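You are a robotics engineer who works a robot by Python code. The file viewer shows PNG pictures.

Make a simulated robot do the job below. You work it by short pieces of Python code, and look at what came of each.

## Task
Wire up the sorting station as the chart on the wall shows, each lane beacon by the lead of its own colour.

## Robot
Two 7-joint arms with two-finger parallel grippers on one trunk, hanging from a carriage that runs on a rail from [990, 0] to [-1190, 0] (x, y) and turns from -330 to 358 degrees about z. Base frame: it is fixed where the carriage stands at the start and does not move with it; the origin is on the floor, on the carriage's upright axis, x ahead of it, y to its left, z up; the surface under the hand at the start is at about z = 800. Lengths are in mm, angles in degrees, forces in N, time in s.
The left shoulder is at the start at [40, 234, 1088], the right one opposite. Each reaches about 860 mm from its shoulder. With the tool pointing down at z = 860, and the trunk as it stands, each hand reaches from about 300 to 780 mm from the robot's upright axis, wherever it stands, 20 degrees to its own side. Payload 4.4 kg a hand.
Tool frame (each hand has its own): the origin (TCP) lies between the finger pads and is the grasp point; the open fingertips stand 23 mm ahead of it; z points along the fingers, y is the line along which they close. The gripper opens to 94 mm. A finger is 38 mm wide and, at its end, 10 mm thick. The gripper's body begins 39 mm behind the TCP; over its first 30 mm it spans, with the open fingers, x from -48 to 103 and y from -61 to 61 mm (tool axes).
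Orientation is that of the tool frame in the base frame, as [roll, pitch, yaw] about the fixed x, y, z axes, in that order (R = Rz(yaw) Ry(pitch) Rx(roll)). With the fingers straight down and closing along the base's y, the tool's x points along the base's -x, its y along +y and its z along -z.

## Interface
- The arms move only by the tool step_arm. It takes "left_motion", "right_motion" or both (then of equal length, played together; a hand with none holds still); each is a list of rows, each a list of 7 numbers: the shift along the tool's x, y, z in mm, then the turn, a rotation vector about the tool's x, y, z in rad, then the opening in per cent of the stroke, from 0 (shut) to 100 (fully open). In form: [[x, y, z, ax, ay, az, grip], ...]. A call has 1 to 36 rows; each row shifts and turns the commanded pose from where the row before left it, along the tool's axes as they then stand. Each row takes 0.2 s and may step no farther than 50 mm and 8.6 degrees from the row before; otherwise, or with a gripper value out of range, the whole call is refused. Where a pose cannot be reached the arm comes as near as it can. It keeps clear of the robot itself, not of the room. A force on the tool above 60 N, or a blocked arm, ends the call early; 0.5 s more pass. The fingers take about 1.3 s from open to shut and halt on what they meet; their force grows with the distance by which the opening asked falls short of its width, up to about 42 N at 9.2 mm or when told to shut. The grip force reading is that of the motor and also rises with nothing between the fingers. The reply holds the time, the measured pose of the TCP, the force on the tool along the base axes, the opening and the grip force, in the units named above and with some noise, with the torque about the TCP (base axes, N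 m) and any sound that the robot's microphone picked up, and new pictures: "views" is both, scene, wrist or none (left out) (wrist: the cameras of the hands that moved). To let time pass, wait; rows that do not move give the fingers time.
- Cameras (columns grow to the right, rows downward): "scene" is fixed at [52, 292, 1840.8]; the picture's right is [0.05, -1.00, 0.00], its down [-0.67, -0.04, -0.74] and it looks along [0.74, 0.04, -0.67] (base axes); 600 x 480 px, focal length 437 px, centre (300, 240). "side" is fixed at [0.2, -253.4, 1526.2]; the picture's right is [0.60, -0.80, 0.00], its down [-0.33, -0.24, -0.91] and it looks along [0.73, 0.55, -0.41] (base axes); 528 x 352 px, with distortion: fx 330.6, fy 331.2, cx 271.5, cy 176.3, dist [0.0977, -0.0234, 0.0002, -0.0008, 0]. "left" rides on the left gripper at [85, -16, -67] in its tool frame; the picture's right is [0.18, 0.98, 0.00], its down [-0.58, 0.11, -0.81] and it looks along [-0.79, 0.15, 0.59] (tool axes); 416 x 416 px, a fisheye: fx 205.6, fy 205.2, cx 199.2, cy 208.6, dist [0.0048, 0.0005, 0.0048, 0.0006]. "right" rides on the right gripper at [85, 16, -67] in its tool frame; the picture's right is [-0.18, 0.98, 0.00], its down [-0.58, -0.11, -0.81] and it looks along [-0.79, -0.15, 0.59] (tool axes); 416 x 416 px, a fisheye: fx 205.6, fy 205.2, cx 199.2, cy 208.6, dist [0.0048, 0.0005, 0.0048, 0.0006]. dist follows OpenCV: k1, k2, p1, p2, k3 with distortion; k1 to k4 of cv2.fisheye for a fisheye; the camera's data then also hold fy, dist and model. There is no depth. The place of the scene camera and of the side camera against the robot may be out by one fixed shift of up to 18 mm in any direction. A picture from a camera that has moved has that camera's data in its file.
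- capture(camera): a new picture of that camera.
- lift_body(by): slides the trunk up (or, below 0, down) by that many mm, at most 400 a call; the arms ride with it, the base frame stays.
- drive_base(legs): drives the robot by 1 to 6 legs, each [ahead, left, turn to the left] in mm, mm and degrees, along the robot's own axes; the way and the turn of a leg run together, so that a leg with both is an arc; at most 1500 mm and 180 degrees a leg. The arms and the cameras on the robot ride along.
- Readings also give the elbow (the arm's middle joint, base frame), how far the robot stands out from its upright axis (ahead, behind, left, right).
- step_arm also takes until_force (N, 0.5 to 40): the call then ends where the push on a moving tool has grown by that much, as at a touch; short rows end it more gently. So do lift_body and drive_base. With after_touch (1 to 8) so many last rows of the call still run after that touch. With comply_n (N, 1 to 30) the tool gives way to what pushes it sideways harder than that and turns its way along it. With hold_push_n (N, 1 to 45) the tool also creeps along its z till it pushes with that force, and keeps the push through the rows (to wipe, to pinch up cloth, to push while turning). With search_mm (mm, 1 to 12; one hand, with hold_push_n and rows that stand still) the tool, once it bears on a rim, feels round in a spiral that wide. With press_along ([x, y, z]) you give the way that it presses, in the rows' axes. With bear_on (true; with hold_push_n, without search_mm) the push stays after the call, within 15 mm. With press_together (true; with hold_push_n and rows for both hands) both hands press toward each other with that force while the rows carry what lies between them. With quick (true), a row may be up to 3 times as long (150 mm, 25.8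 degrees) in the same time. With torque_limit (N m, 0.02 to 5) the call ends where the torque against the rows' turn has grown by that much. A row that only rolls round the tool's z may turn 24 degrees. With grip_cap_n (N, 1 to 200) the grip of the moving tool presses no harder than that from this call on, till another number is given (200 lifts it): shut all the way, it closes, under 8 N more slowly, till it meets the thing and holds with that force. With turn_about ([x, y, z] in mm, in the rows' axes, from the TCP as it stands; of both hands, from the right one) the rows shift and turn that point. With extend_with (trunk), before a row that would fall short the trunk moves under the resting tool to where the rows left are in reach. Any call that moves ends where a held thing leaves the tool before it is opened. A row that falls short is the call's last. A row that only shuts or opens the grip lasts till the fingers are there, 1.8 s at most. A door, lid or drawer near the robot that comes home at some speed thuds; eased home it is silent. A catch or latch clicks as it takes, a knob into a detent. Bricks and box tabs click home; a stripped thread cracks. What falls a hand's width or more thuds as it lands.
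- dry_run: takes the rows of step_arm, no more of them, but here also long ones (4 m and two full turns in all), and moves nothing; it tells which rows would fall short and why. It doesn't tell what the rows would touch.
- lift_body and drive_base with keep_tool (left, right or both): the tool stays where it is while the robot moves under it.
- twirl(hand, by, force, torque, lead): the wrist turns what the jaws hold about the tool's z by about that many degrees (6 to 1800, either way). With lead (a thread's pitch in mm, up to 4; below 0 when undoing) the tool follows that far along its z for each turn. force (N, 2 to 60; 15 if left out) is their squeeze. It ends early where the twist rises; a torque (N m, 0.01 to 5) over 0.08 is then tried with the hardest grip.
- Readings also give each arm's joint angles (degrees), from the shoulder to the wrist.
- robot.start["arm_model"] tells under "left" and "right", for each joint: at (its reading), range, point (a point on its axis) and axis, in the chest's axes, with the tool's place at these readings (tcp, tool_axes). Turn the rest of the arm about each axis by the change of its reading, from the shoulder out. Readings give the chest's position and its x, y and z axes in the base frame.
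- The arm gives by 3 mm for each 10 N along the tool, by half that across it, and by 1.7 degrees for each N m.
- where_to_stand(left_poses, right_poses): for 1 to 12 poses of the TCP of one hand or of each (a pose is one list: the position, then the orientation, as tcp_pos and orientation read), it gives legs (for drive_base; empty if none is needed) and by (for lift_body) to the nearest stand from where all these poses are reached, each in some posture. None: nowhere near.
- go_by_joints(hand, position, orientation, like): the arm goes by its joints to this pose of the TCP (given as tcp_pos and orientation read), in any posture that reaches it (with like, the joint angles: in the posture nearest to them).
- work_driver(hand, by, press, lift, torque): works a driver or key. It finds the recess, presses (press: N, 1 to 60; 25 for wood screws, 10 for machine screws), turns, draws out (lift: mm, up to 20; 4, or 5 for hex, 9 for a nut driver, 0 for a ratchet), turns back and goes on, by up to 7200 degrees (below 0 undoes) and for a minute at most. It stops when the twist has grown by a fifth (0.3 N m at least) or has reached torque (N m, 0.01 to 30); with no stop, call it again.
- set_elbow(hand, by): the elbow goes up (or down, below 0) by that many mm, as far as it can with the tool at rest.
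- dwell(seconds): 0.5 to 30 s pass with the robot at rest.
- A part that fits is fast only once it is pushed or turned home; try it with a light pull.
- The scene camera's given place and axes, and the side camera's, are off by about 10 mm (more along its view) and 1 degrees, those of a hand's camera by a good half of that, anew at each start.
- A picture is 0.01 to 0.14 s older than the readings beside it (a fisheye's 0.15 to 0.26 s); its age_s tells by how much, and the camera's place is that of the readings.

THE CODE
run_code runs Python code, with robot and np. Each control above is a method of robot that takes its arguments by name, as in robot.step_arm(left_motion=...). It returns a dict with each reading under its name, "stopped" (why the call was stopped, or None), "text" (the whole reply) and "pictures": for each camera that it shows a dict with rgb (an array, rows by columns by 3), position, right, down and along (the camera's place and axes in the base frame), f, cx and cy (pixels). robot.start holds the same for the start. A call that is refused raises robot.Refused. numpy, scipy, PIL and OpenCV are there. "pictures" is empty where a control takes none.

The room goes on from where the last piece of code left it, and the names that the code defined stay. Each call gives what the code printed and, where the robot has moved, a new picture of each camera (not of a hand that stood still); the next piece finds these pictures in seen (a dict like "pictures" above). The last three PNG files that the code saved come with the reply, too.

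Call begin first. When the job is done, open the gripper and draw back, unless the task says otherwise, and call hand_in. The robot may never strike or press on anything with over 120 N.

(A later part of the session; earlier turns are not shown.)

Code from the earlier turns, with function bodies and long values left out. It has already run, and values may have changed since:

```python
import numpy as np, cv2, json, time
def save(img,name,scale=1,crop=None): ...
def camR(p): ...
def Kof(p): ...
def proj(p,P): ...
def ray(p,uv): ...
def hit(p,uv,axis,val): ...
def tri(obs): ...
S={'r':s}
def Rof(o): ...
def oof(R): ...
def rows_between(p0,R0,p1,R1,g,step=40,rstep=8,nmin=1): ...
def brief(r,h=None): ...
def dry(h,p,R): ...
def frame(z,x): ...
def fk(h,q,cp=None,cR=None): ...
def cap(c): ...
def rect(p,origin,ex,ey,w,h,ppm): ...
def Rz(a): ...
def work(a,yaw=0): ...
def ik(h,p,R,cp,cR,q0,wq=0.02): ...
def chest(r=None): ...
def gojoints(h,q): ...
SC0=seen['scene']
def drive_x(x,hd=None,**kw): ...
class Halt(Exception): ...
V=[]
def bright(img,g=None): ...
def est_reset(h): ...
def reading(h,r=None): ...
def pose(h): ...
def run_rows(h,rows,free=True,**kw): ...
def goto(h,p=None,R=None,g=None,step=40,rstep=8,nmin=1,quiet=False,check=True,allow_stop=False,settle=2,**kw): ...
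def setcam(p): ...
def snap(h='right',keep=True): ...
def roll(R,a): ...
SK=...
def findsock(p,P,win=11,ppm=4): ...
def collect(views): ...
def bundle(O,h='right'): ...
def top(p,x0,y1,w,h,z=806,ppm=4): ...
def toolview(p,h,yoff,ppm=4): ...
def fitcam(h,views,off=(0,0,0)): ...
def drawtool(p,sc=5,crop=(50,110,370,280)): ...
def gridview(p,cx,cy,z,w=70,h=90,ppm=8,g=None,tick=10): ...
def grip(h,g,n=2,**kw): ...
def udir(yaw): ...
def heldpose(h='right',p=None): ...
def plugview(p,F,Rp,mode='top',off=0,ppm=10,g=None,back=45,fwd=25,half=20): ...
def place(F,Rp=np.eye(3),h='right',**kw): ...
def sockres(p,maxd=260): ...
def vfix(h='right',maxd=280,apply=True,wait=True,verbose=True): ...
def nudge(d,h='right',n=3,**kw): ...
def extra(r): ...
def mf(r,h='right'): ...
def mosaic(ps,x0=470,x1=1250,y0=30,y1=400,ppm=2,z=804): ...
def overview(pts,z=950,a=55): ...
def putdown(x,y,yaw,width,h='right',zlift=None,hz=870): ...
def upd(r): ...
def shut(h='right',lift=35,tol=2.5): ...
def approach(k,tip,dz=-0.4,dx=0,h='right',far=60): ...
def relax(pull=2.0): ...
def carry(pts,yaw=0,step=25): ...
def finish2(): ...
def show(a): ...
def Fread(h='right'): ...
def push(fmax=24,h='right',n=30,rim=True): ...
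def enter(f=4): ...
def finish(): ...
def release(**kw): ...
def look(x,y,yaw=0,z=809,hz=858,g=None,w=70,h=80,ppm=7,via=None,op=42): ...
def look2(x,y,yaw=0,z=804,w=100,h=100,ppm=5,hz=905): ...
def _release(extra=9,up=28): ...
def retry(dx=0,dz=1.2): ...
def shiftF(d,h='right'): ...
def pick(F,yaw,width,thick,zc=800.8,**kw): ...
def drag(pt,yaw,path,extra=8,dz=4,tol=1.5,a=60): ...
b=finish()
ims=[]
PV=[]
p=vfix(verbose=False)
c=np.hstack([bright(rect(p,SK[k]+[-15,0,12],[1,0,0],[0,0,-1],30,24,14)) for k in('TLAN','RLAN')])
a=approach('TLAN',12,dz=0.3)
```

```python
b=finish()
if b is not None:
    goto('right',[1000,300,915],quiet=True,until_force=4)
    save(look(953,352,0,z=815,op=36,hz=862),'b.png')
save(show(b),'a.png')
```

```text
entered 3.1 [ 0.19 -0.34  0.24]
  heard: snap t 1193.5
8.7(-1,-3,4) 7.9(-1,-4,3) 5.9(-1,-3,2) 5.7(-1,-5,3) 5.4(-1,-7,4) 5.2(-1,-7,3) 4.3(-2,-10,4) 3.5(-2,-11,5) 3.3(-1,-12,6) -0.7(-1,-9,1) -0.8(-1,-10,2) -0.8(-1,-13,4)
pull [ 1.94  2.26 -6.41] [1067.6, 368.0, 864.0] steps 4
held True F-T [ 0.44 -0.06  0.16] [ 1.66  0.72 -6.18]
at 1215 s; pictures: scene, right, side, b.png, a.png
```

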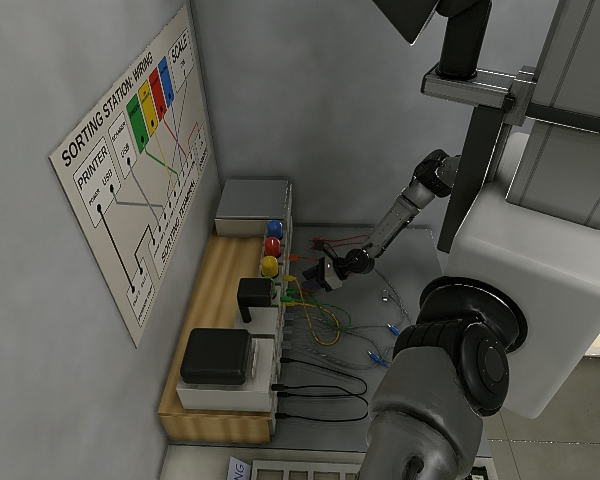

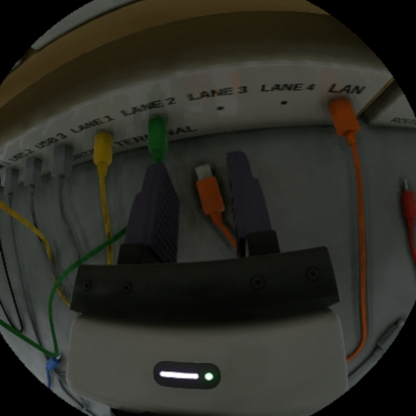

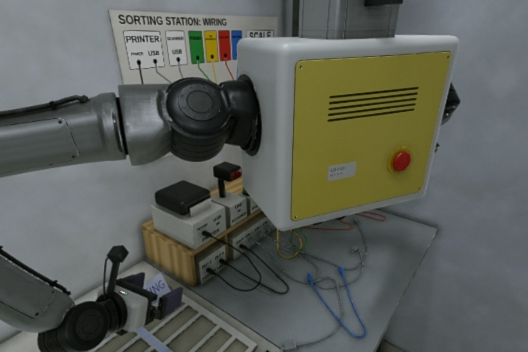

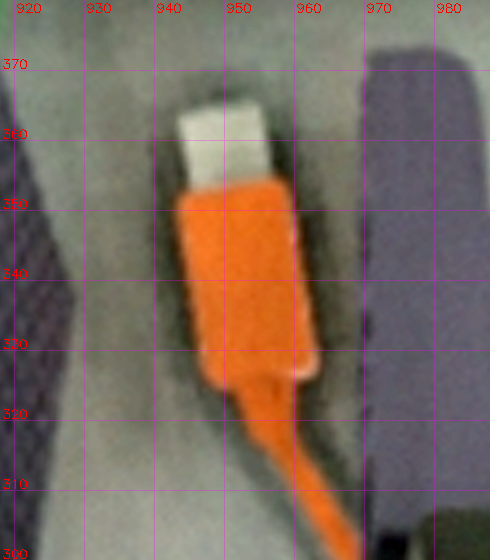

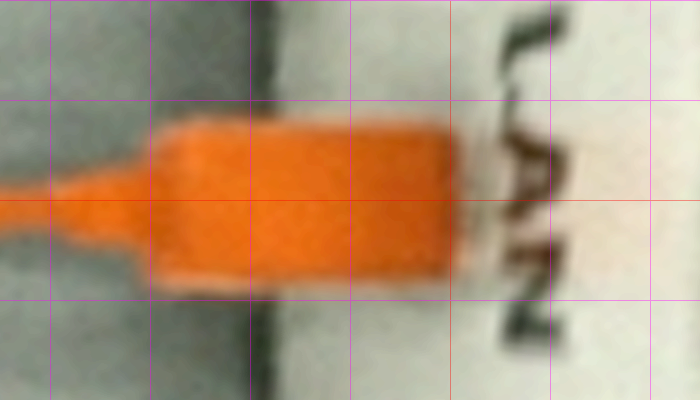

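```python
pick((951,353.6),8.5,16,14,back=20.5,extra=7,lift=25)
carry([(965,320,880),(1000,290,1000),(1067,290,1110),(1115,295,1020),(1115,300,900),(1115,305,835)])
p=vfix(verbose=False);save(bright(p['rgb']),'a.png',1.5)
```

```text
grip width 14.9 [-0.2, 1.2, -0.3]
at 1250 s; pictures: scene, right, side, a.png
```

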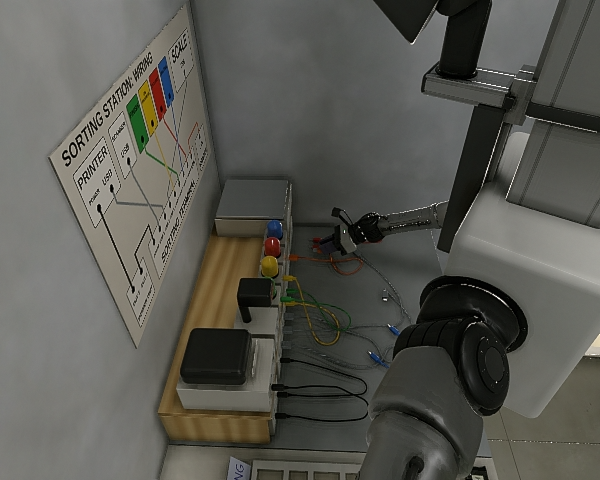

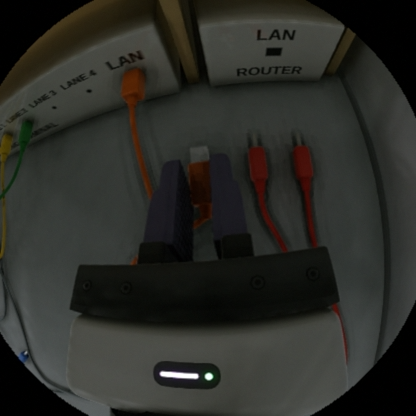

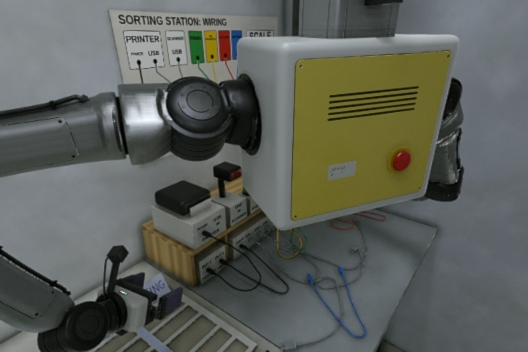

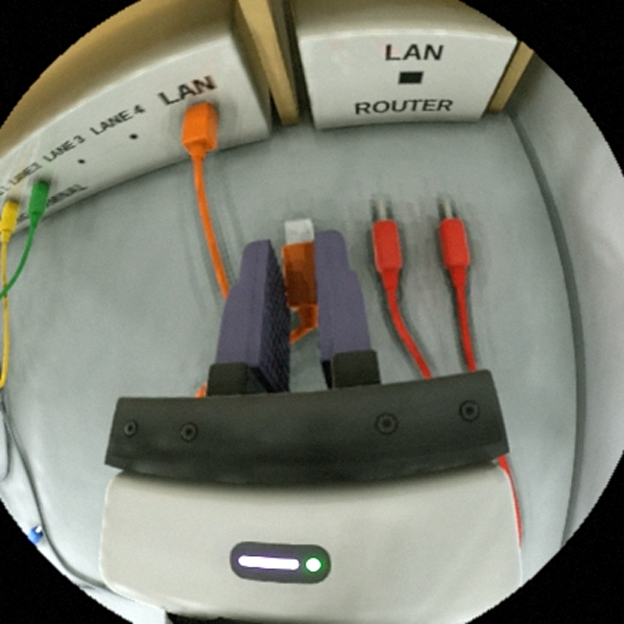

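```python
carry([(1120,310,855),(1185,330,850)])
a=approach('RLAN',12,dz=0.7)
save(a,'a.png');brief(S['r'],'right')
```

```text
vfix ['L3', 'L4'] [ 0.52  0.24 -0.56 -0.02 -0.08 -0.04] rms 0.47
vfix ['L3', 'L4'] [-0.01 -0.09 -0.01 -0.   -0.    0.02] rms 0.10
pre [  0.08 -15.06  -0.  ] w 14.9
r p [1186.4, 352.3, 864.4] o [-180.0, -59.9, 90.0] F [-0.4, 0.7, 0.2] w 14.9 gf 41.4 el [992.7, 19.2, 1129.3] q [35, 30, -38, 31, -48, 34, -101]
at 1259 s; pictures: scene, right, side, a.png
```

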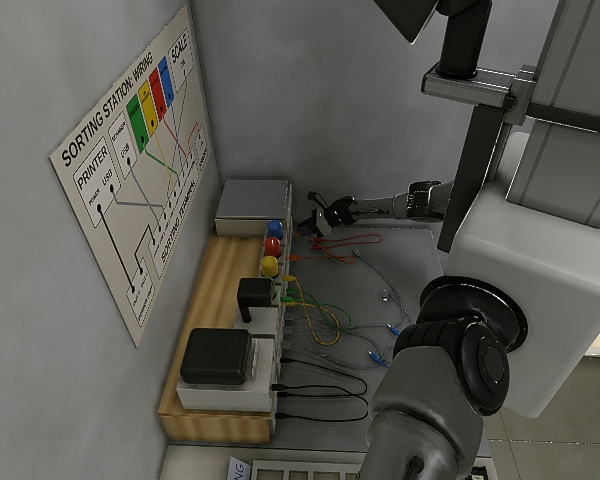

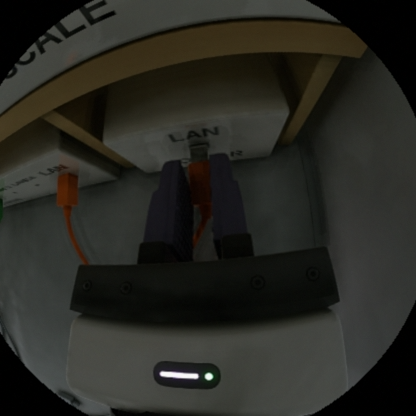

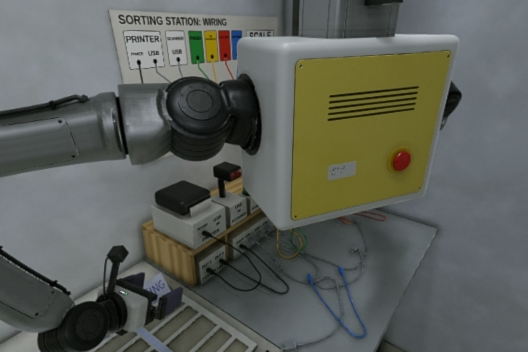

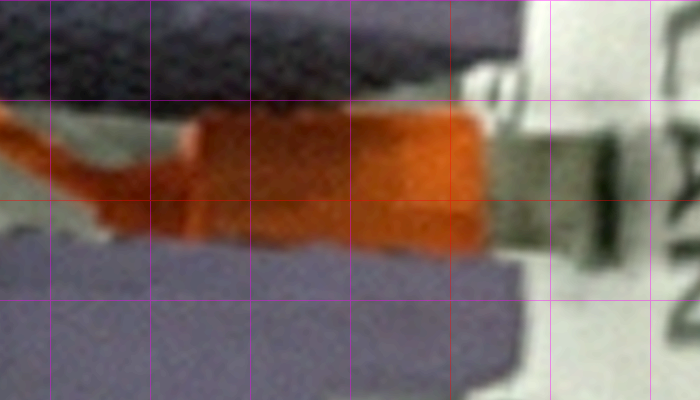

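```python
shiftF([0,1.2,0])
place(S['T']+[0,-45,15],quiet=True)
r=upd(robot.lift_body(by=-70,keep_tool='right'));brief(r);est_reset('right');est_reset('left');vfix()
a=approach('RLAN',12,dz=0.5,far=40)
save(a,'a.png');brief(S['r'],'right')
```

```text
l p [280.2, 267.5, 950.3] o [-179.9, -70.0, 10.0] F [-0.5, 0.5, 0.5] w 94.0 gf 0.1 el [12.0, 339.6, 1294.6] q [-42, 91, -52, 124, 55, 50, 148]
r p [1187.0, 320.6, 880.4] o [-179.8, -60.1, 89.8] F [-0.1, 0.4, 0.1] w 14.9 gf 41.9 el [1049.3, -79.4, 1099.9] q [30, 48, -48, 64, -53, 22, -76]
vfix ['L4', 'RLAN'] [-0.49 -0.69 -1.09 -0.06 -0.02 -0.03] rms 0.61
vfix ['L3', 'L4'] [-0.13  0.21  0.39  0.02  0.07 -0.01] rms 0.30
vfix ['L3', 'L4'] [ 0.06 -0.02 -0.01 -0.    0.01  0.01] rms 0.15
pre [  0.01 -15.08   0.08] w 14.9
r p [1185.4, 350.2, 864.6] o [-179.8, -60.1, 89.8] F [-0.2, -0.3, -0.2] w 14.9 gf 42.2 el [1035.1, -42.4, 1087.6] q [33, 42, -48, 55, -54, 24, -79]
at 1266 s; pictures: scene, left, side, a.png
```

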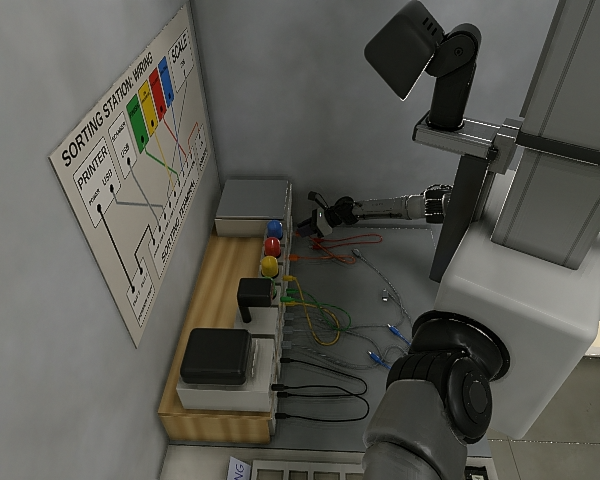

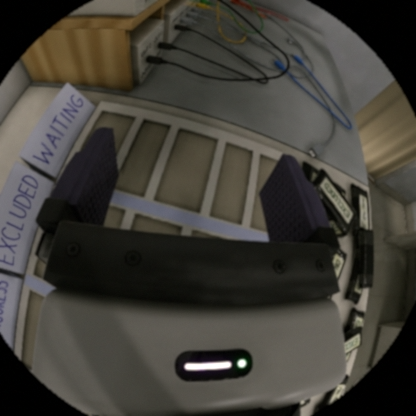

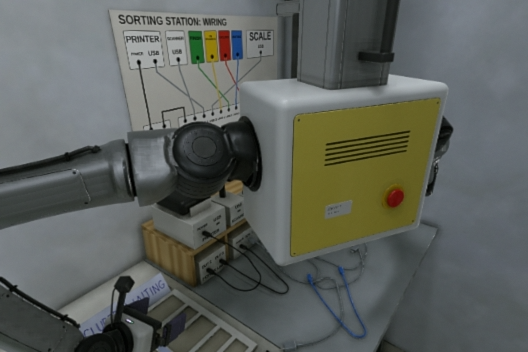

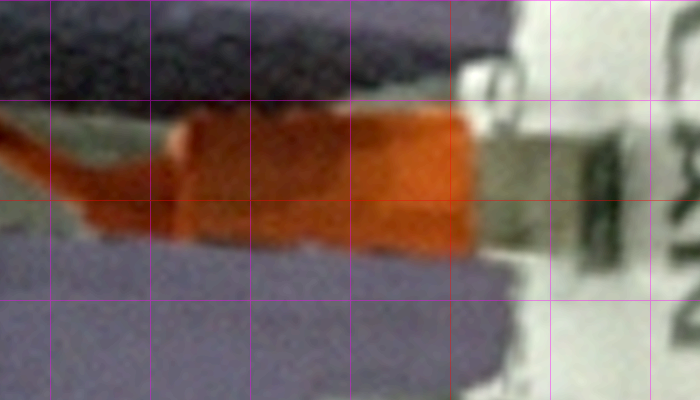

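```python
b=finish()
if b is not None:
    goto('right',[1160,230,935],quiet=True,until_force=4)
    ps=overview([(1150,200),(1120,40),(930,100)],z=930)
    save(mosaic(ps,x0=800,x1=1280,y0=0,y1=400,ppm=2.5),'b.png')
save(show(b),'a.png')
```

```text
entered 3.9 [ 0.19 -0.38 -0.51]
  heard: snap t 1278.1
8.2(-0,-4,1) 6.7(-1,-4,1) 5.8(-1,-4,2) 5.3(-1,-6,1) 4.9(-1,-7,2) 4.4(-2,-9,3) 3.5(-2,-11,3) 3.1(-2,-13,4) 0.3(-1,-9,-0) 0.4(0,-10,-0) 0.4(-0,-12,1)
pull [ 1.47  2.35 -2.78] [1187.0, 365.4, 864.4] steps 4
held True F-T [ 1.44 -0.35  0.62] [ 1.11  0.85 -2.48]
at 1303 s; pictures: scene, right, side, b.png, a.png
```

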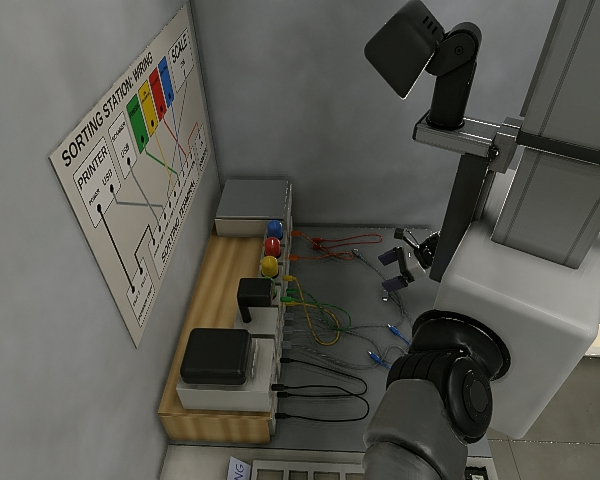

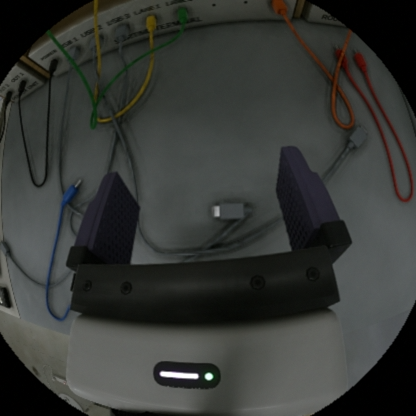

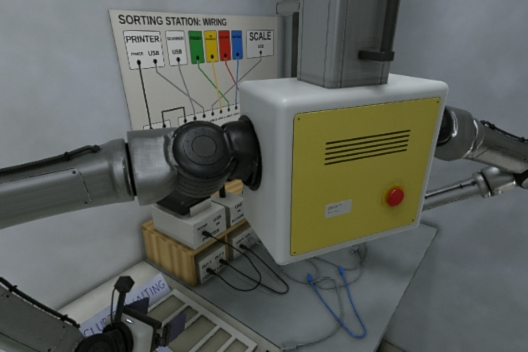

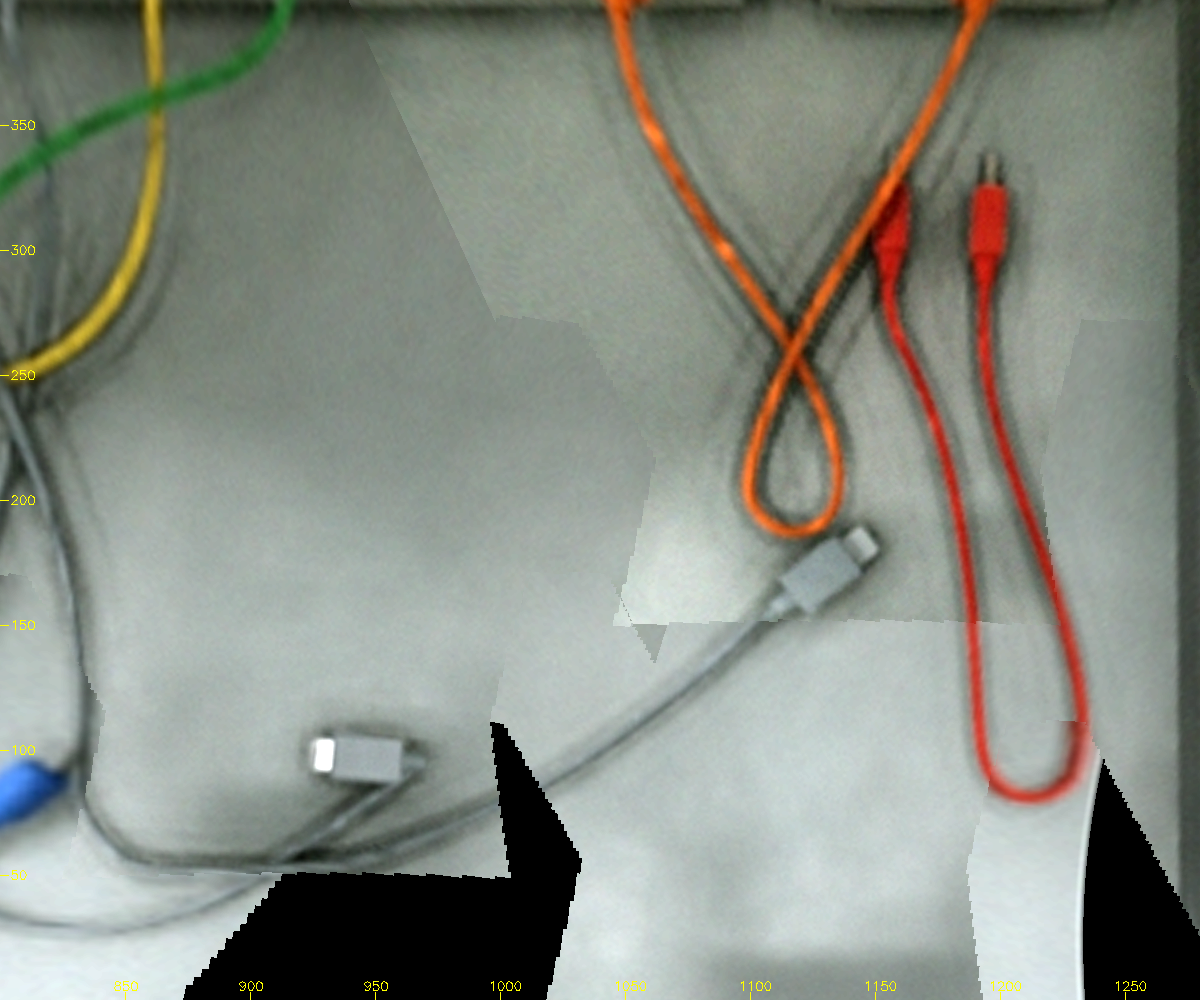

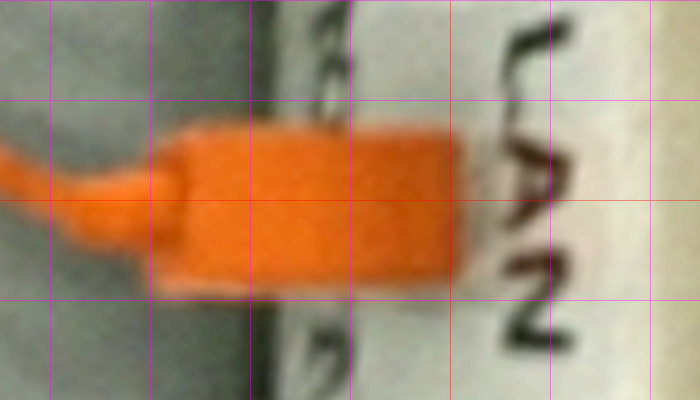

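```python
def lift(by):
    r=upd(robot.lift_body(by=by,keep_tool='right'));est_reset('right');est_reset('left');print(r['chest position'],r['stopped']);brief(r)
lift(70)
save(look2(722,148,-48,z=808.5,w=100,h=90,ppm=7,hz=880),'a.png')
```

```text
[518.9, 0.5, 1390.6] None
l p [279.6, 267.4, 1019.0] o [-179.8, -70.1, 10.0] F [-0.2, -0.4, -0.5] w 94.0 gf 0.1 el [10.9, 334.9, 1365.9] q [-51, 91, -44, 124, 55, 50, 148]
r p [930.9, 99.1, 929.3] o [179.9, -54.7, 90.2] F [0.6, 0.0, -0.2] w 93.8 gf 0.1 el [987.5, -298.6, 1207.0] q [-28, 61, -29, 118, -31, -14, -110]
at 1308 s; pictures: scene, right, left, side, a.png
```

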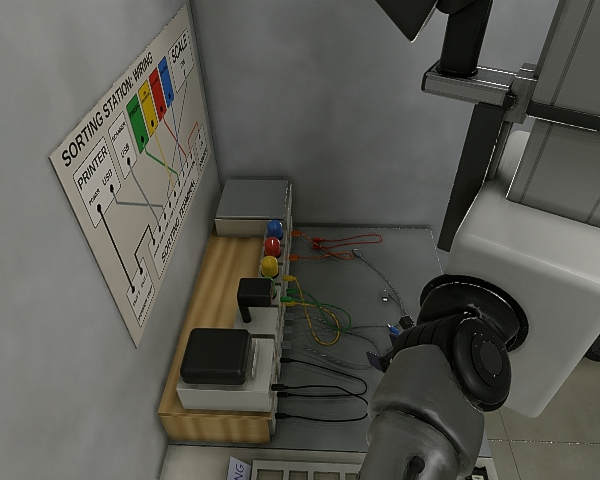

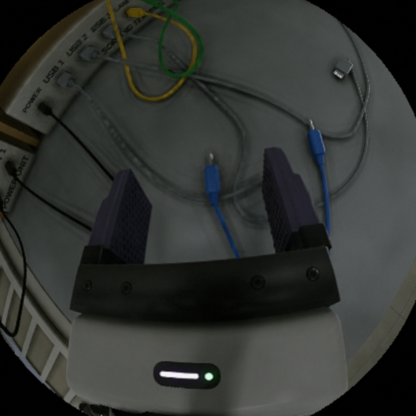

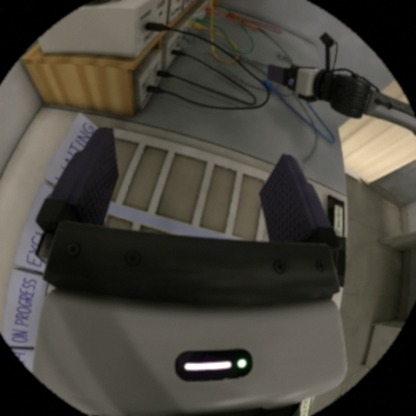

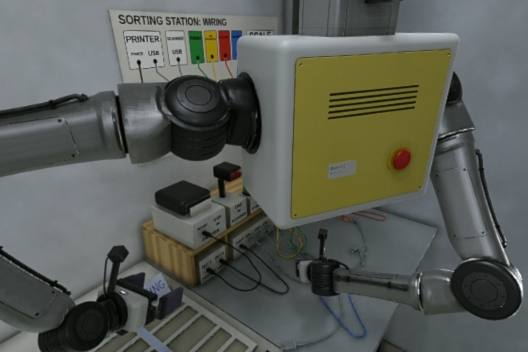

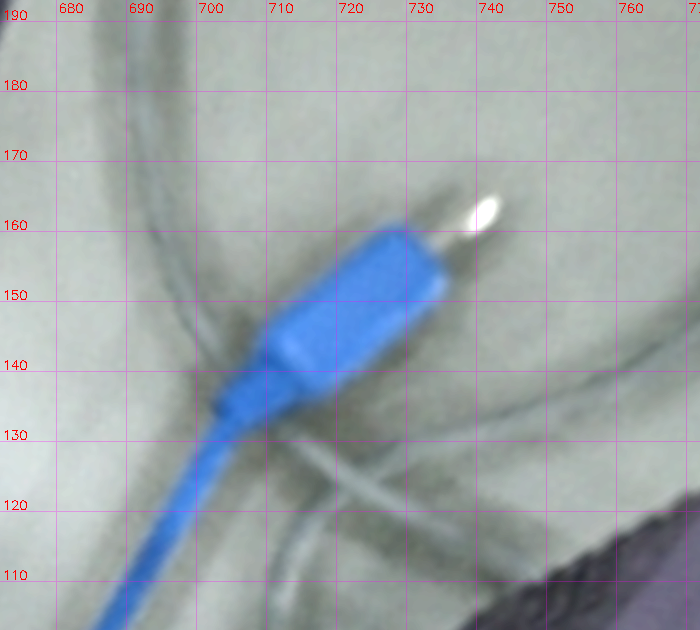

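```python
pick((732.2,156),-52,13.5,13.4,a=48,back=8,zc=806.4,extra=7,lift=40)
carry([(900,190,860)],yaw=-50)
putdown(940,215,-48,13.5,zlift=835)
save(look2(932,208,-48,z=808.5,w=100,h=90,ppm=7,hz=872),'a.png')
```

```text
grip width 11.6 [-0.4, -0.5, -0.5]
put at [940.07 215.11 808.93] [-0.2, -0.6, 0.4]
at 1331 s; pictures: scene, right, side, a.png
```

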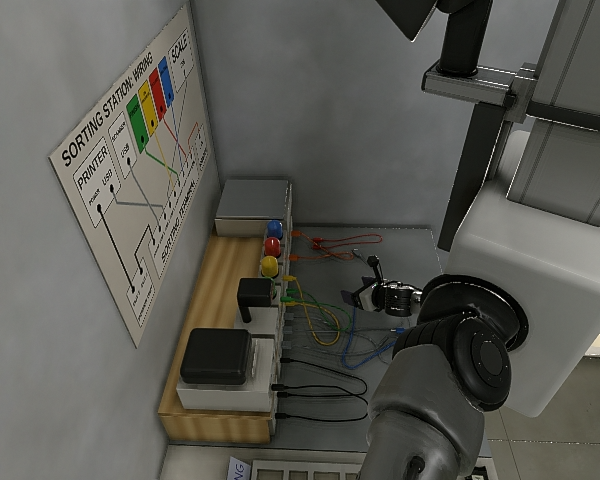

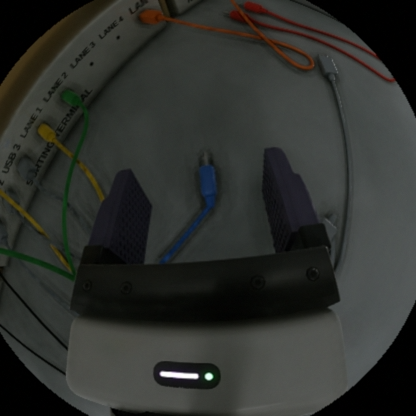

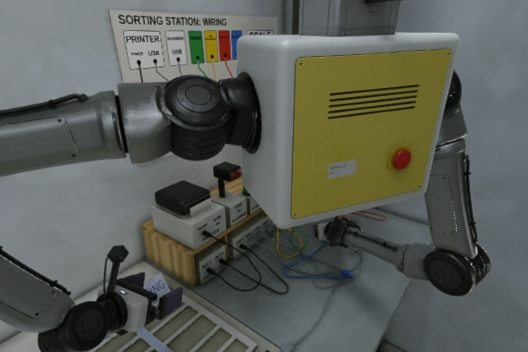

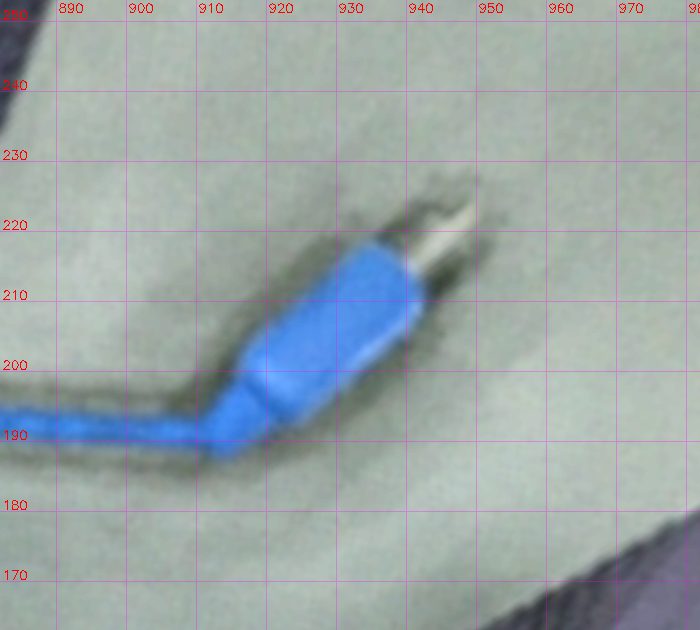

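```python
brief(S['r'],'right')
pick((938.9,214.1),-46.5,13.5,13.4,back=20.5,lift=40)
carry([(970,290,855)],yaw=0)
a=approach('L3',14,dz=0.7)
save(a,'a.png');brief(S['r'],'right')
```

```text
r p [905.6, 184.5, 872.0] o [179.7, -59.9, 42.0] F [-0.6, 0.5, -0.1] w 74.9 gf 0.0 el [719.1, -210.8, 1037.8] q [-24, 8, -12, 106, -50, -37, -116]
grip width 11.8 [-0.1, -0.5, -0.8]
vfix ['L3', 'L4'] [ 0.01  0.61  0.5   0.03 -0.01  0.  ] rms 0.39
vfix ['L4'] [-0.29 -0.4  -0.26 -0.02  0.01 -0.  ] rms 0.30
pre [ -0.08 -17.47  -0.22] w 11.8
r p [972.3, 349.6, 864.1] o [179.9, -60.1, 90.0] F [0.8, 0.5, 0.6] w 11.8 gf 42.2 el [983.6, -73.9, 1103.8] q [20, 38, -57, 79, -9, -8, -126]
at 1347 s; pictures: scene, right, side, a.png
```

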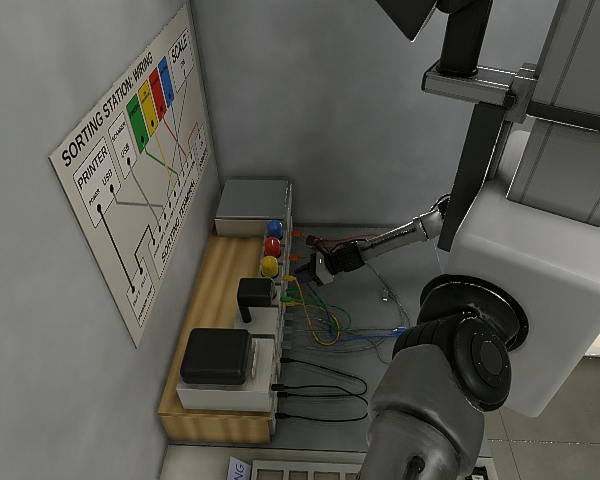

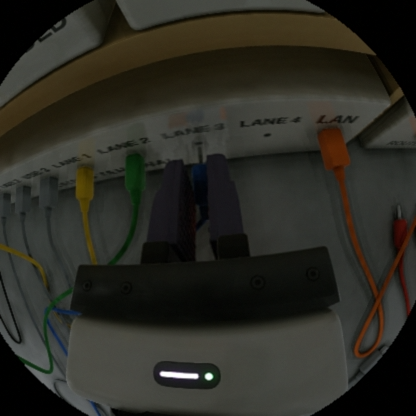

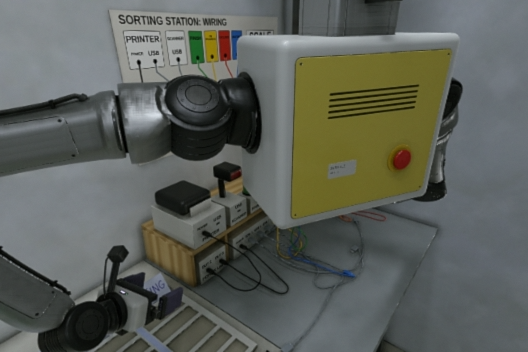

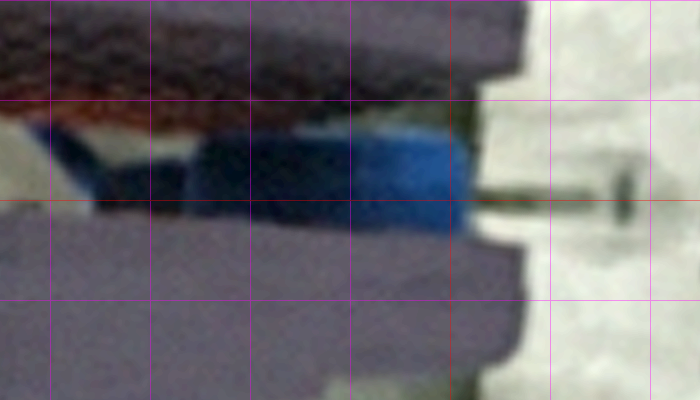

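```python
b=finish()
if b is not None:
    goto('right',[975,200,940],quiet=True,until_force=4)
    ps=overview([(1130,180),(1050,0),(880,140),(800,-20),(600,0)],z=935)
    save(mosaic(ps,x0=450,x1=1280,y0=-60,y1=400,ppm=1.9),'b.png')
save(show(b),'a.png')
```

```text
entered -0.3 [-0.07 -1.81  0.48]
on rim
13.9(-1,-3,1) 13.8(-0,-6,2) 12.2(-0,-7,2) 12.1(-1,-10,4)
NO SNAP
vfix ['L4'] [-0.43 -0.62 -0.36 -0.02  0.02 -0.01] rms 0.38
F-T [  0.22 -12.69  -1.02]
at 1354 s; pictures: scene, right, side, a.png
```

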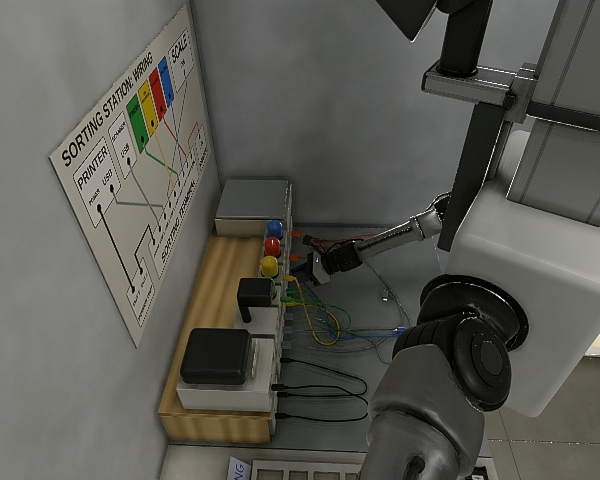

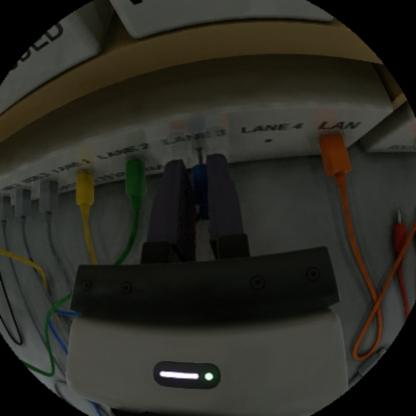

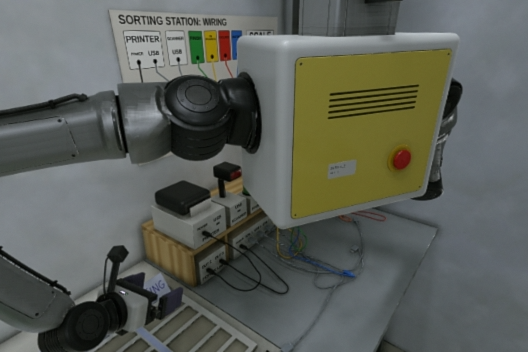

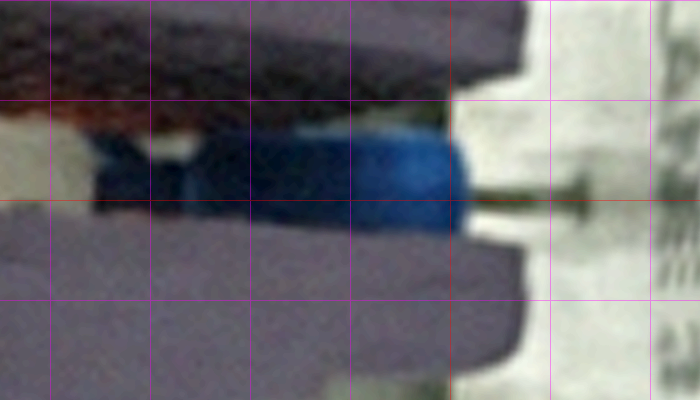

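```python
b=retry(-0.2,1.0)
if b is not None:
    goto('right',[975,200,940],quiet=True,until_force=4)
    ps=overview([(1130,180),(1050,0),(880,140),(800,-20),(600,0)],z=935)
    save(mosaic(ps,x0=450,x1=1280,y0=-60,y1=400,ppm=1.9),'b.png')
save(show(b),'a.png')
```

```text
pre [ -0.07 -17.46  -0.05]
entered 5.6 [ 0.19 -1.4   0.21]
  heard: snap t 1370.0
8.5(0,-4,2) 8.2(-2,-3,2) 6.6(-0,-4,2) 6.3(-0,-6,3) 6.1(-0,-7,3) 5.3(-0,-8,1) 3.6(-0,-11,2) 3.3(-0,-11,2) 1.3(0,-9,1) 0.1(1,-9,0) -0.3(-2,-13,4)
pull [ 0.73  2.27 -5.62] [970.9, 367.5, 864.9] steps 3
held True F-T [ 0.17 -0.92 -0.44] [ 0.72  0.55 -4.13]
at 1401 s; pictures: scene, right, side, b.png, a.png
```

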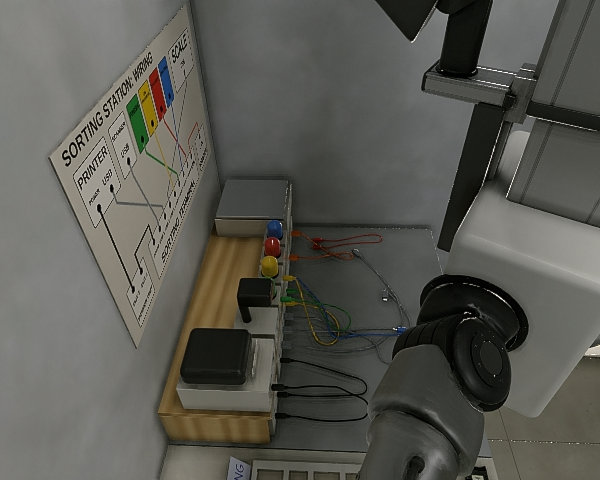

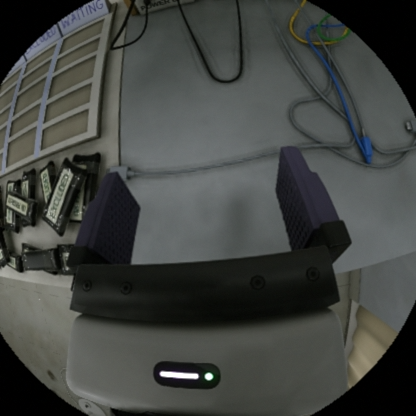

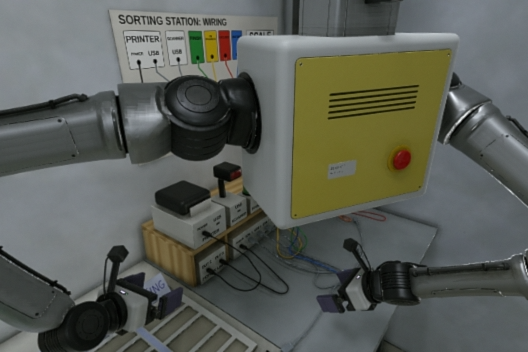

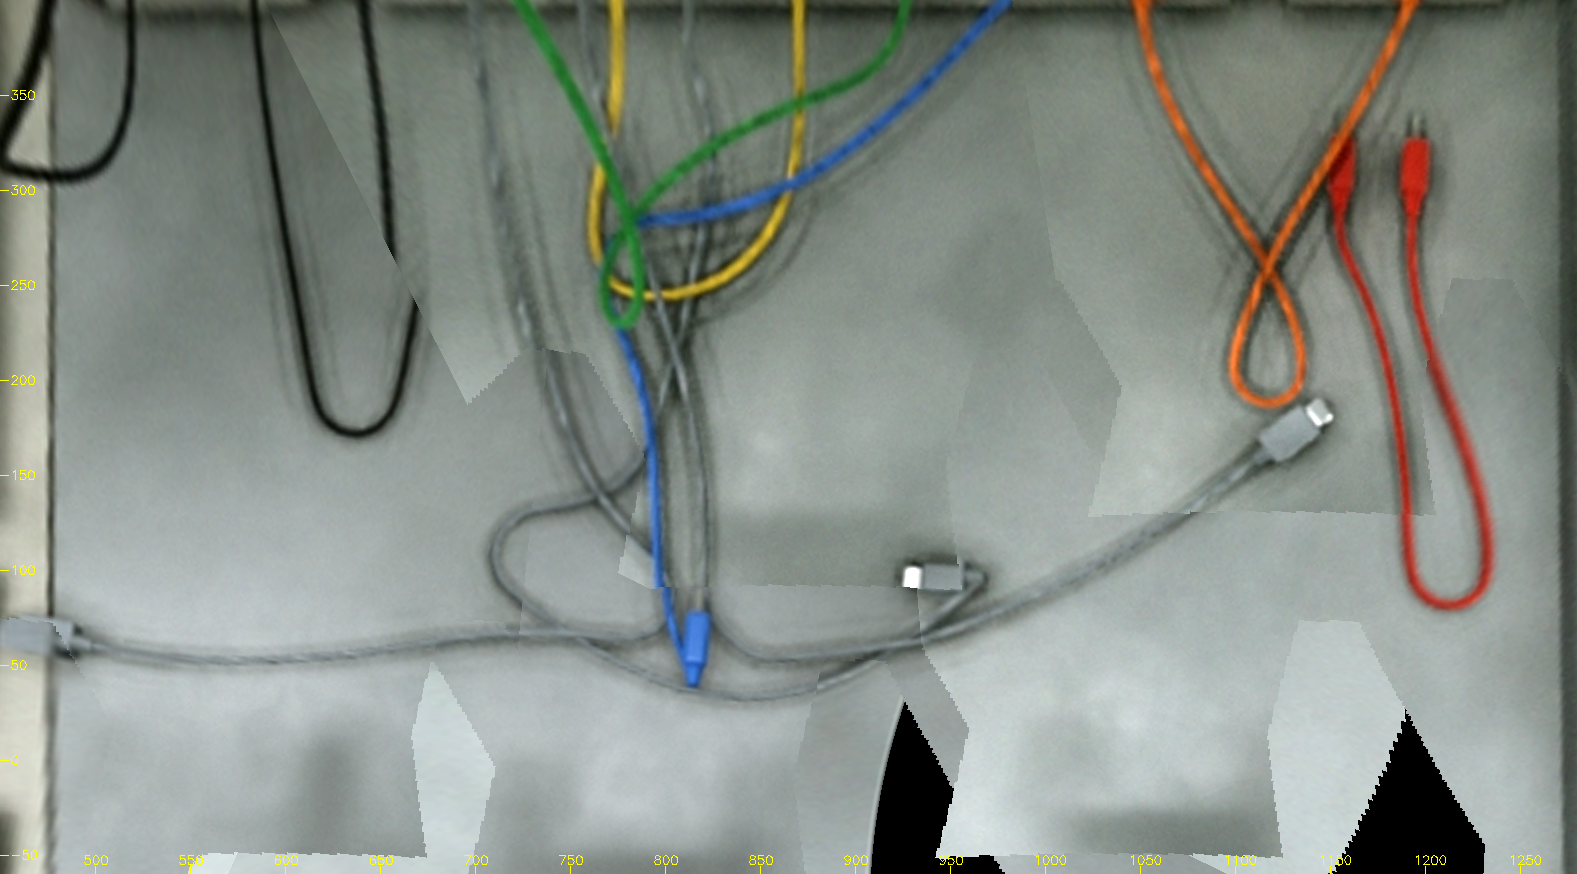

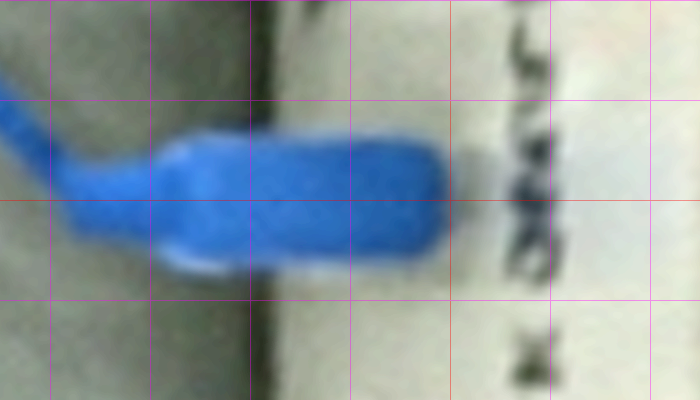

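```python
goto('right',[560,60,915],work(60,60),quiet=True)
save(look2(460,66,85,z=810,w=120,h=110,ppm=6,hz=880),'a.png');brief(S['r'],'right')
# start picture for comparison
save(np.hstack([bright(top(V[0],330,140,150,220,z=815,ppm=3)),bright(top(S['look'],330,140,150,220,z=815,ppm=3)),bright(top(SC0,330,140,150,220,z=835,ppm=3))]),'b.png')
```

```text
r p [496.4, 61.5, 880.5] o [-179.7, -59.9, 174.8] F [0.2, -0.4, 0.1] w 75.5 gf 0.1 el [934.2, 42.1, 1091.9] q [38, 20, -128, 109, -4, -12, -154]
at 1406 s; pictures: scene, right, side, a.png, b.png
```

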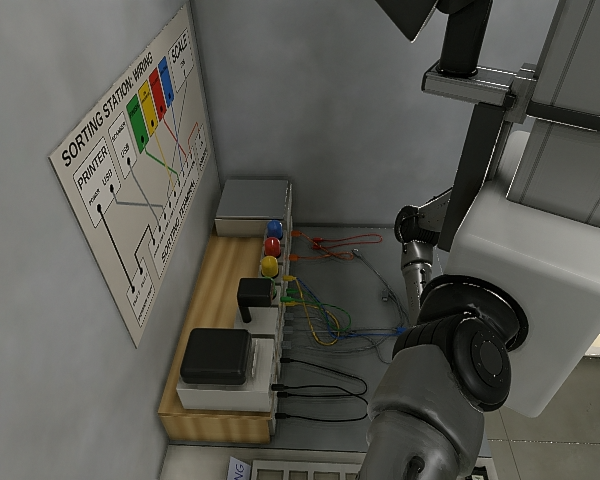

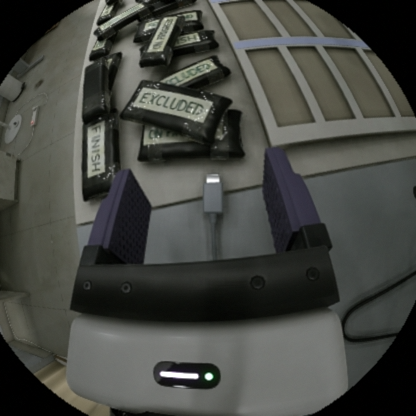

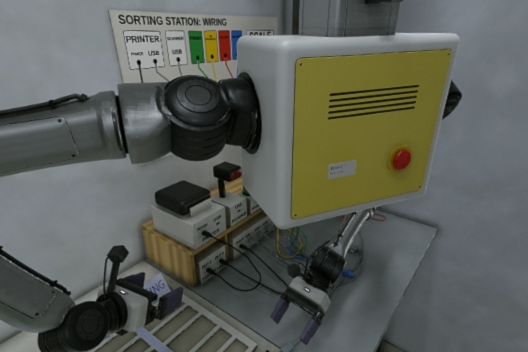

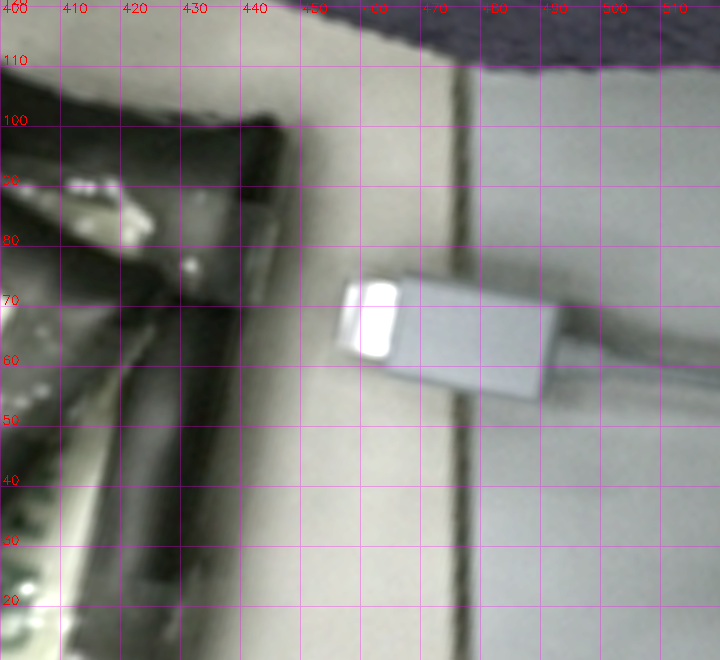

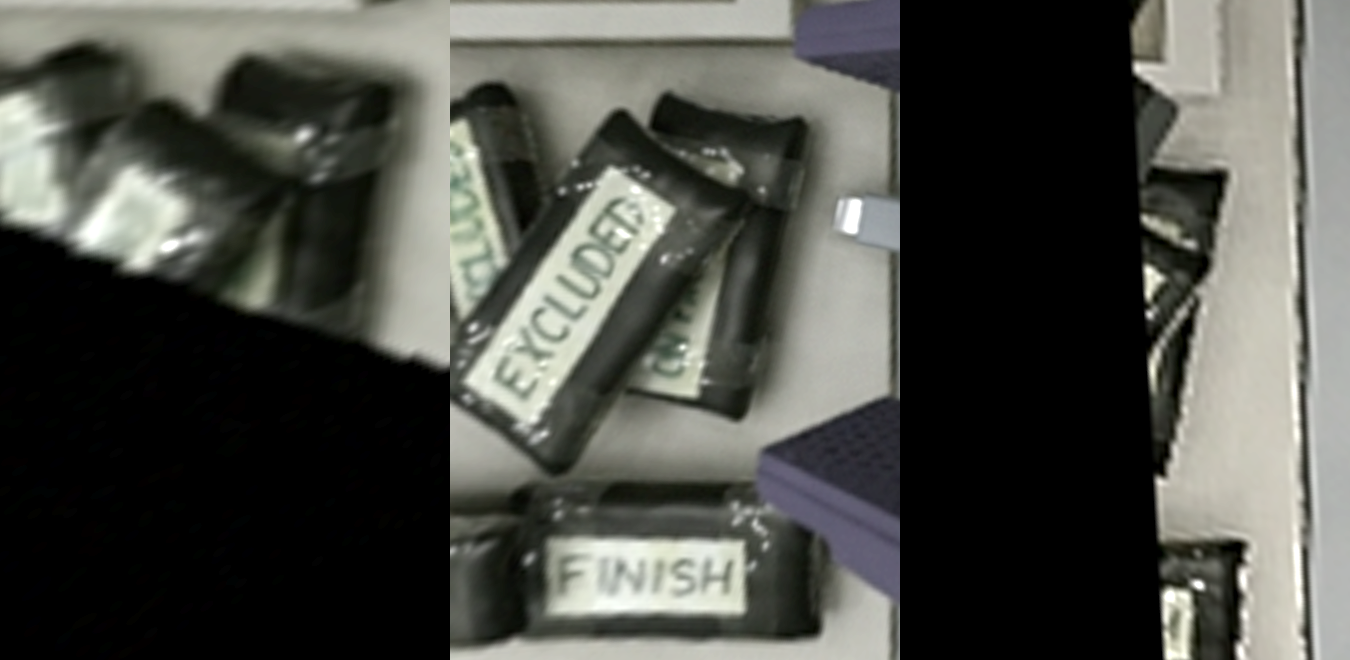

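```python
ims=[]
for dy,yw in[(-70,55),(50,95)]:
    goto('right',[510,62+dy,875],work(60,yw),g=100,quiet=True);p=vfix(verbose=False);ims.append(gridview(p,480,66,806.3,56,44,12));print(p['position'])
save(np.hstack(ims),'a.png')
```

```text
[530.08  -2.88 984.74]
[522.14 129.51 985.46]
at 1410 s; pictures: scene, right, side, a.png
```

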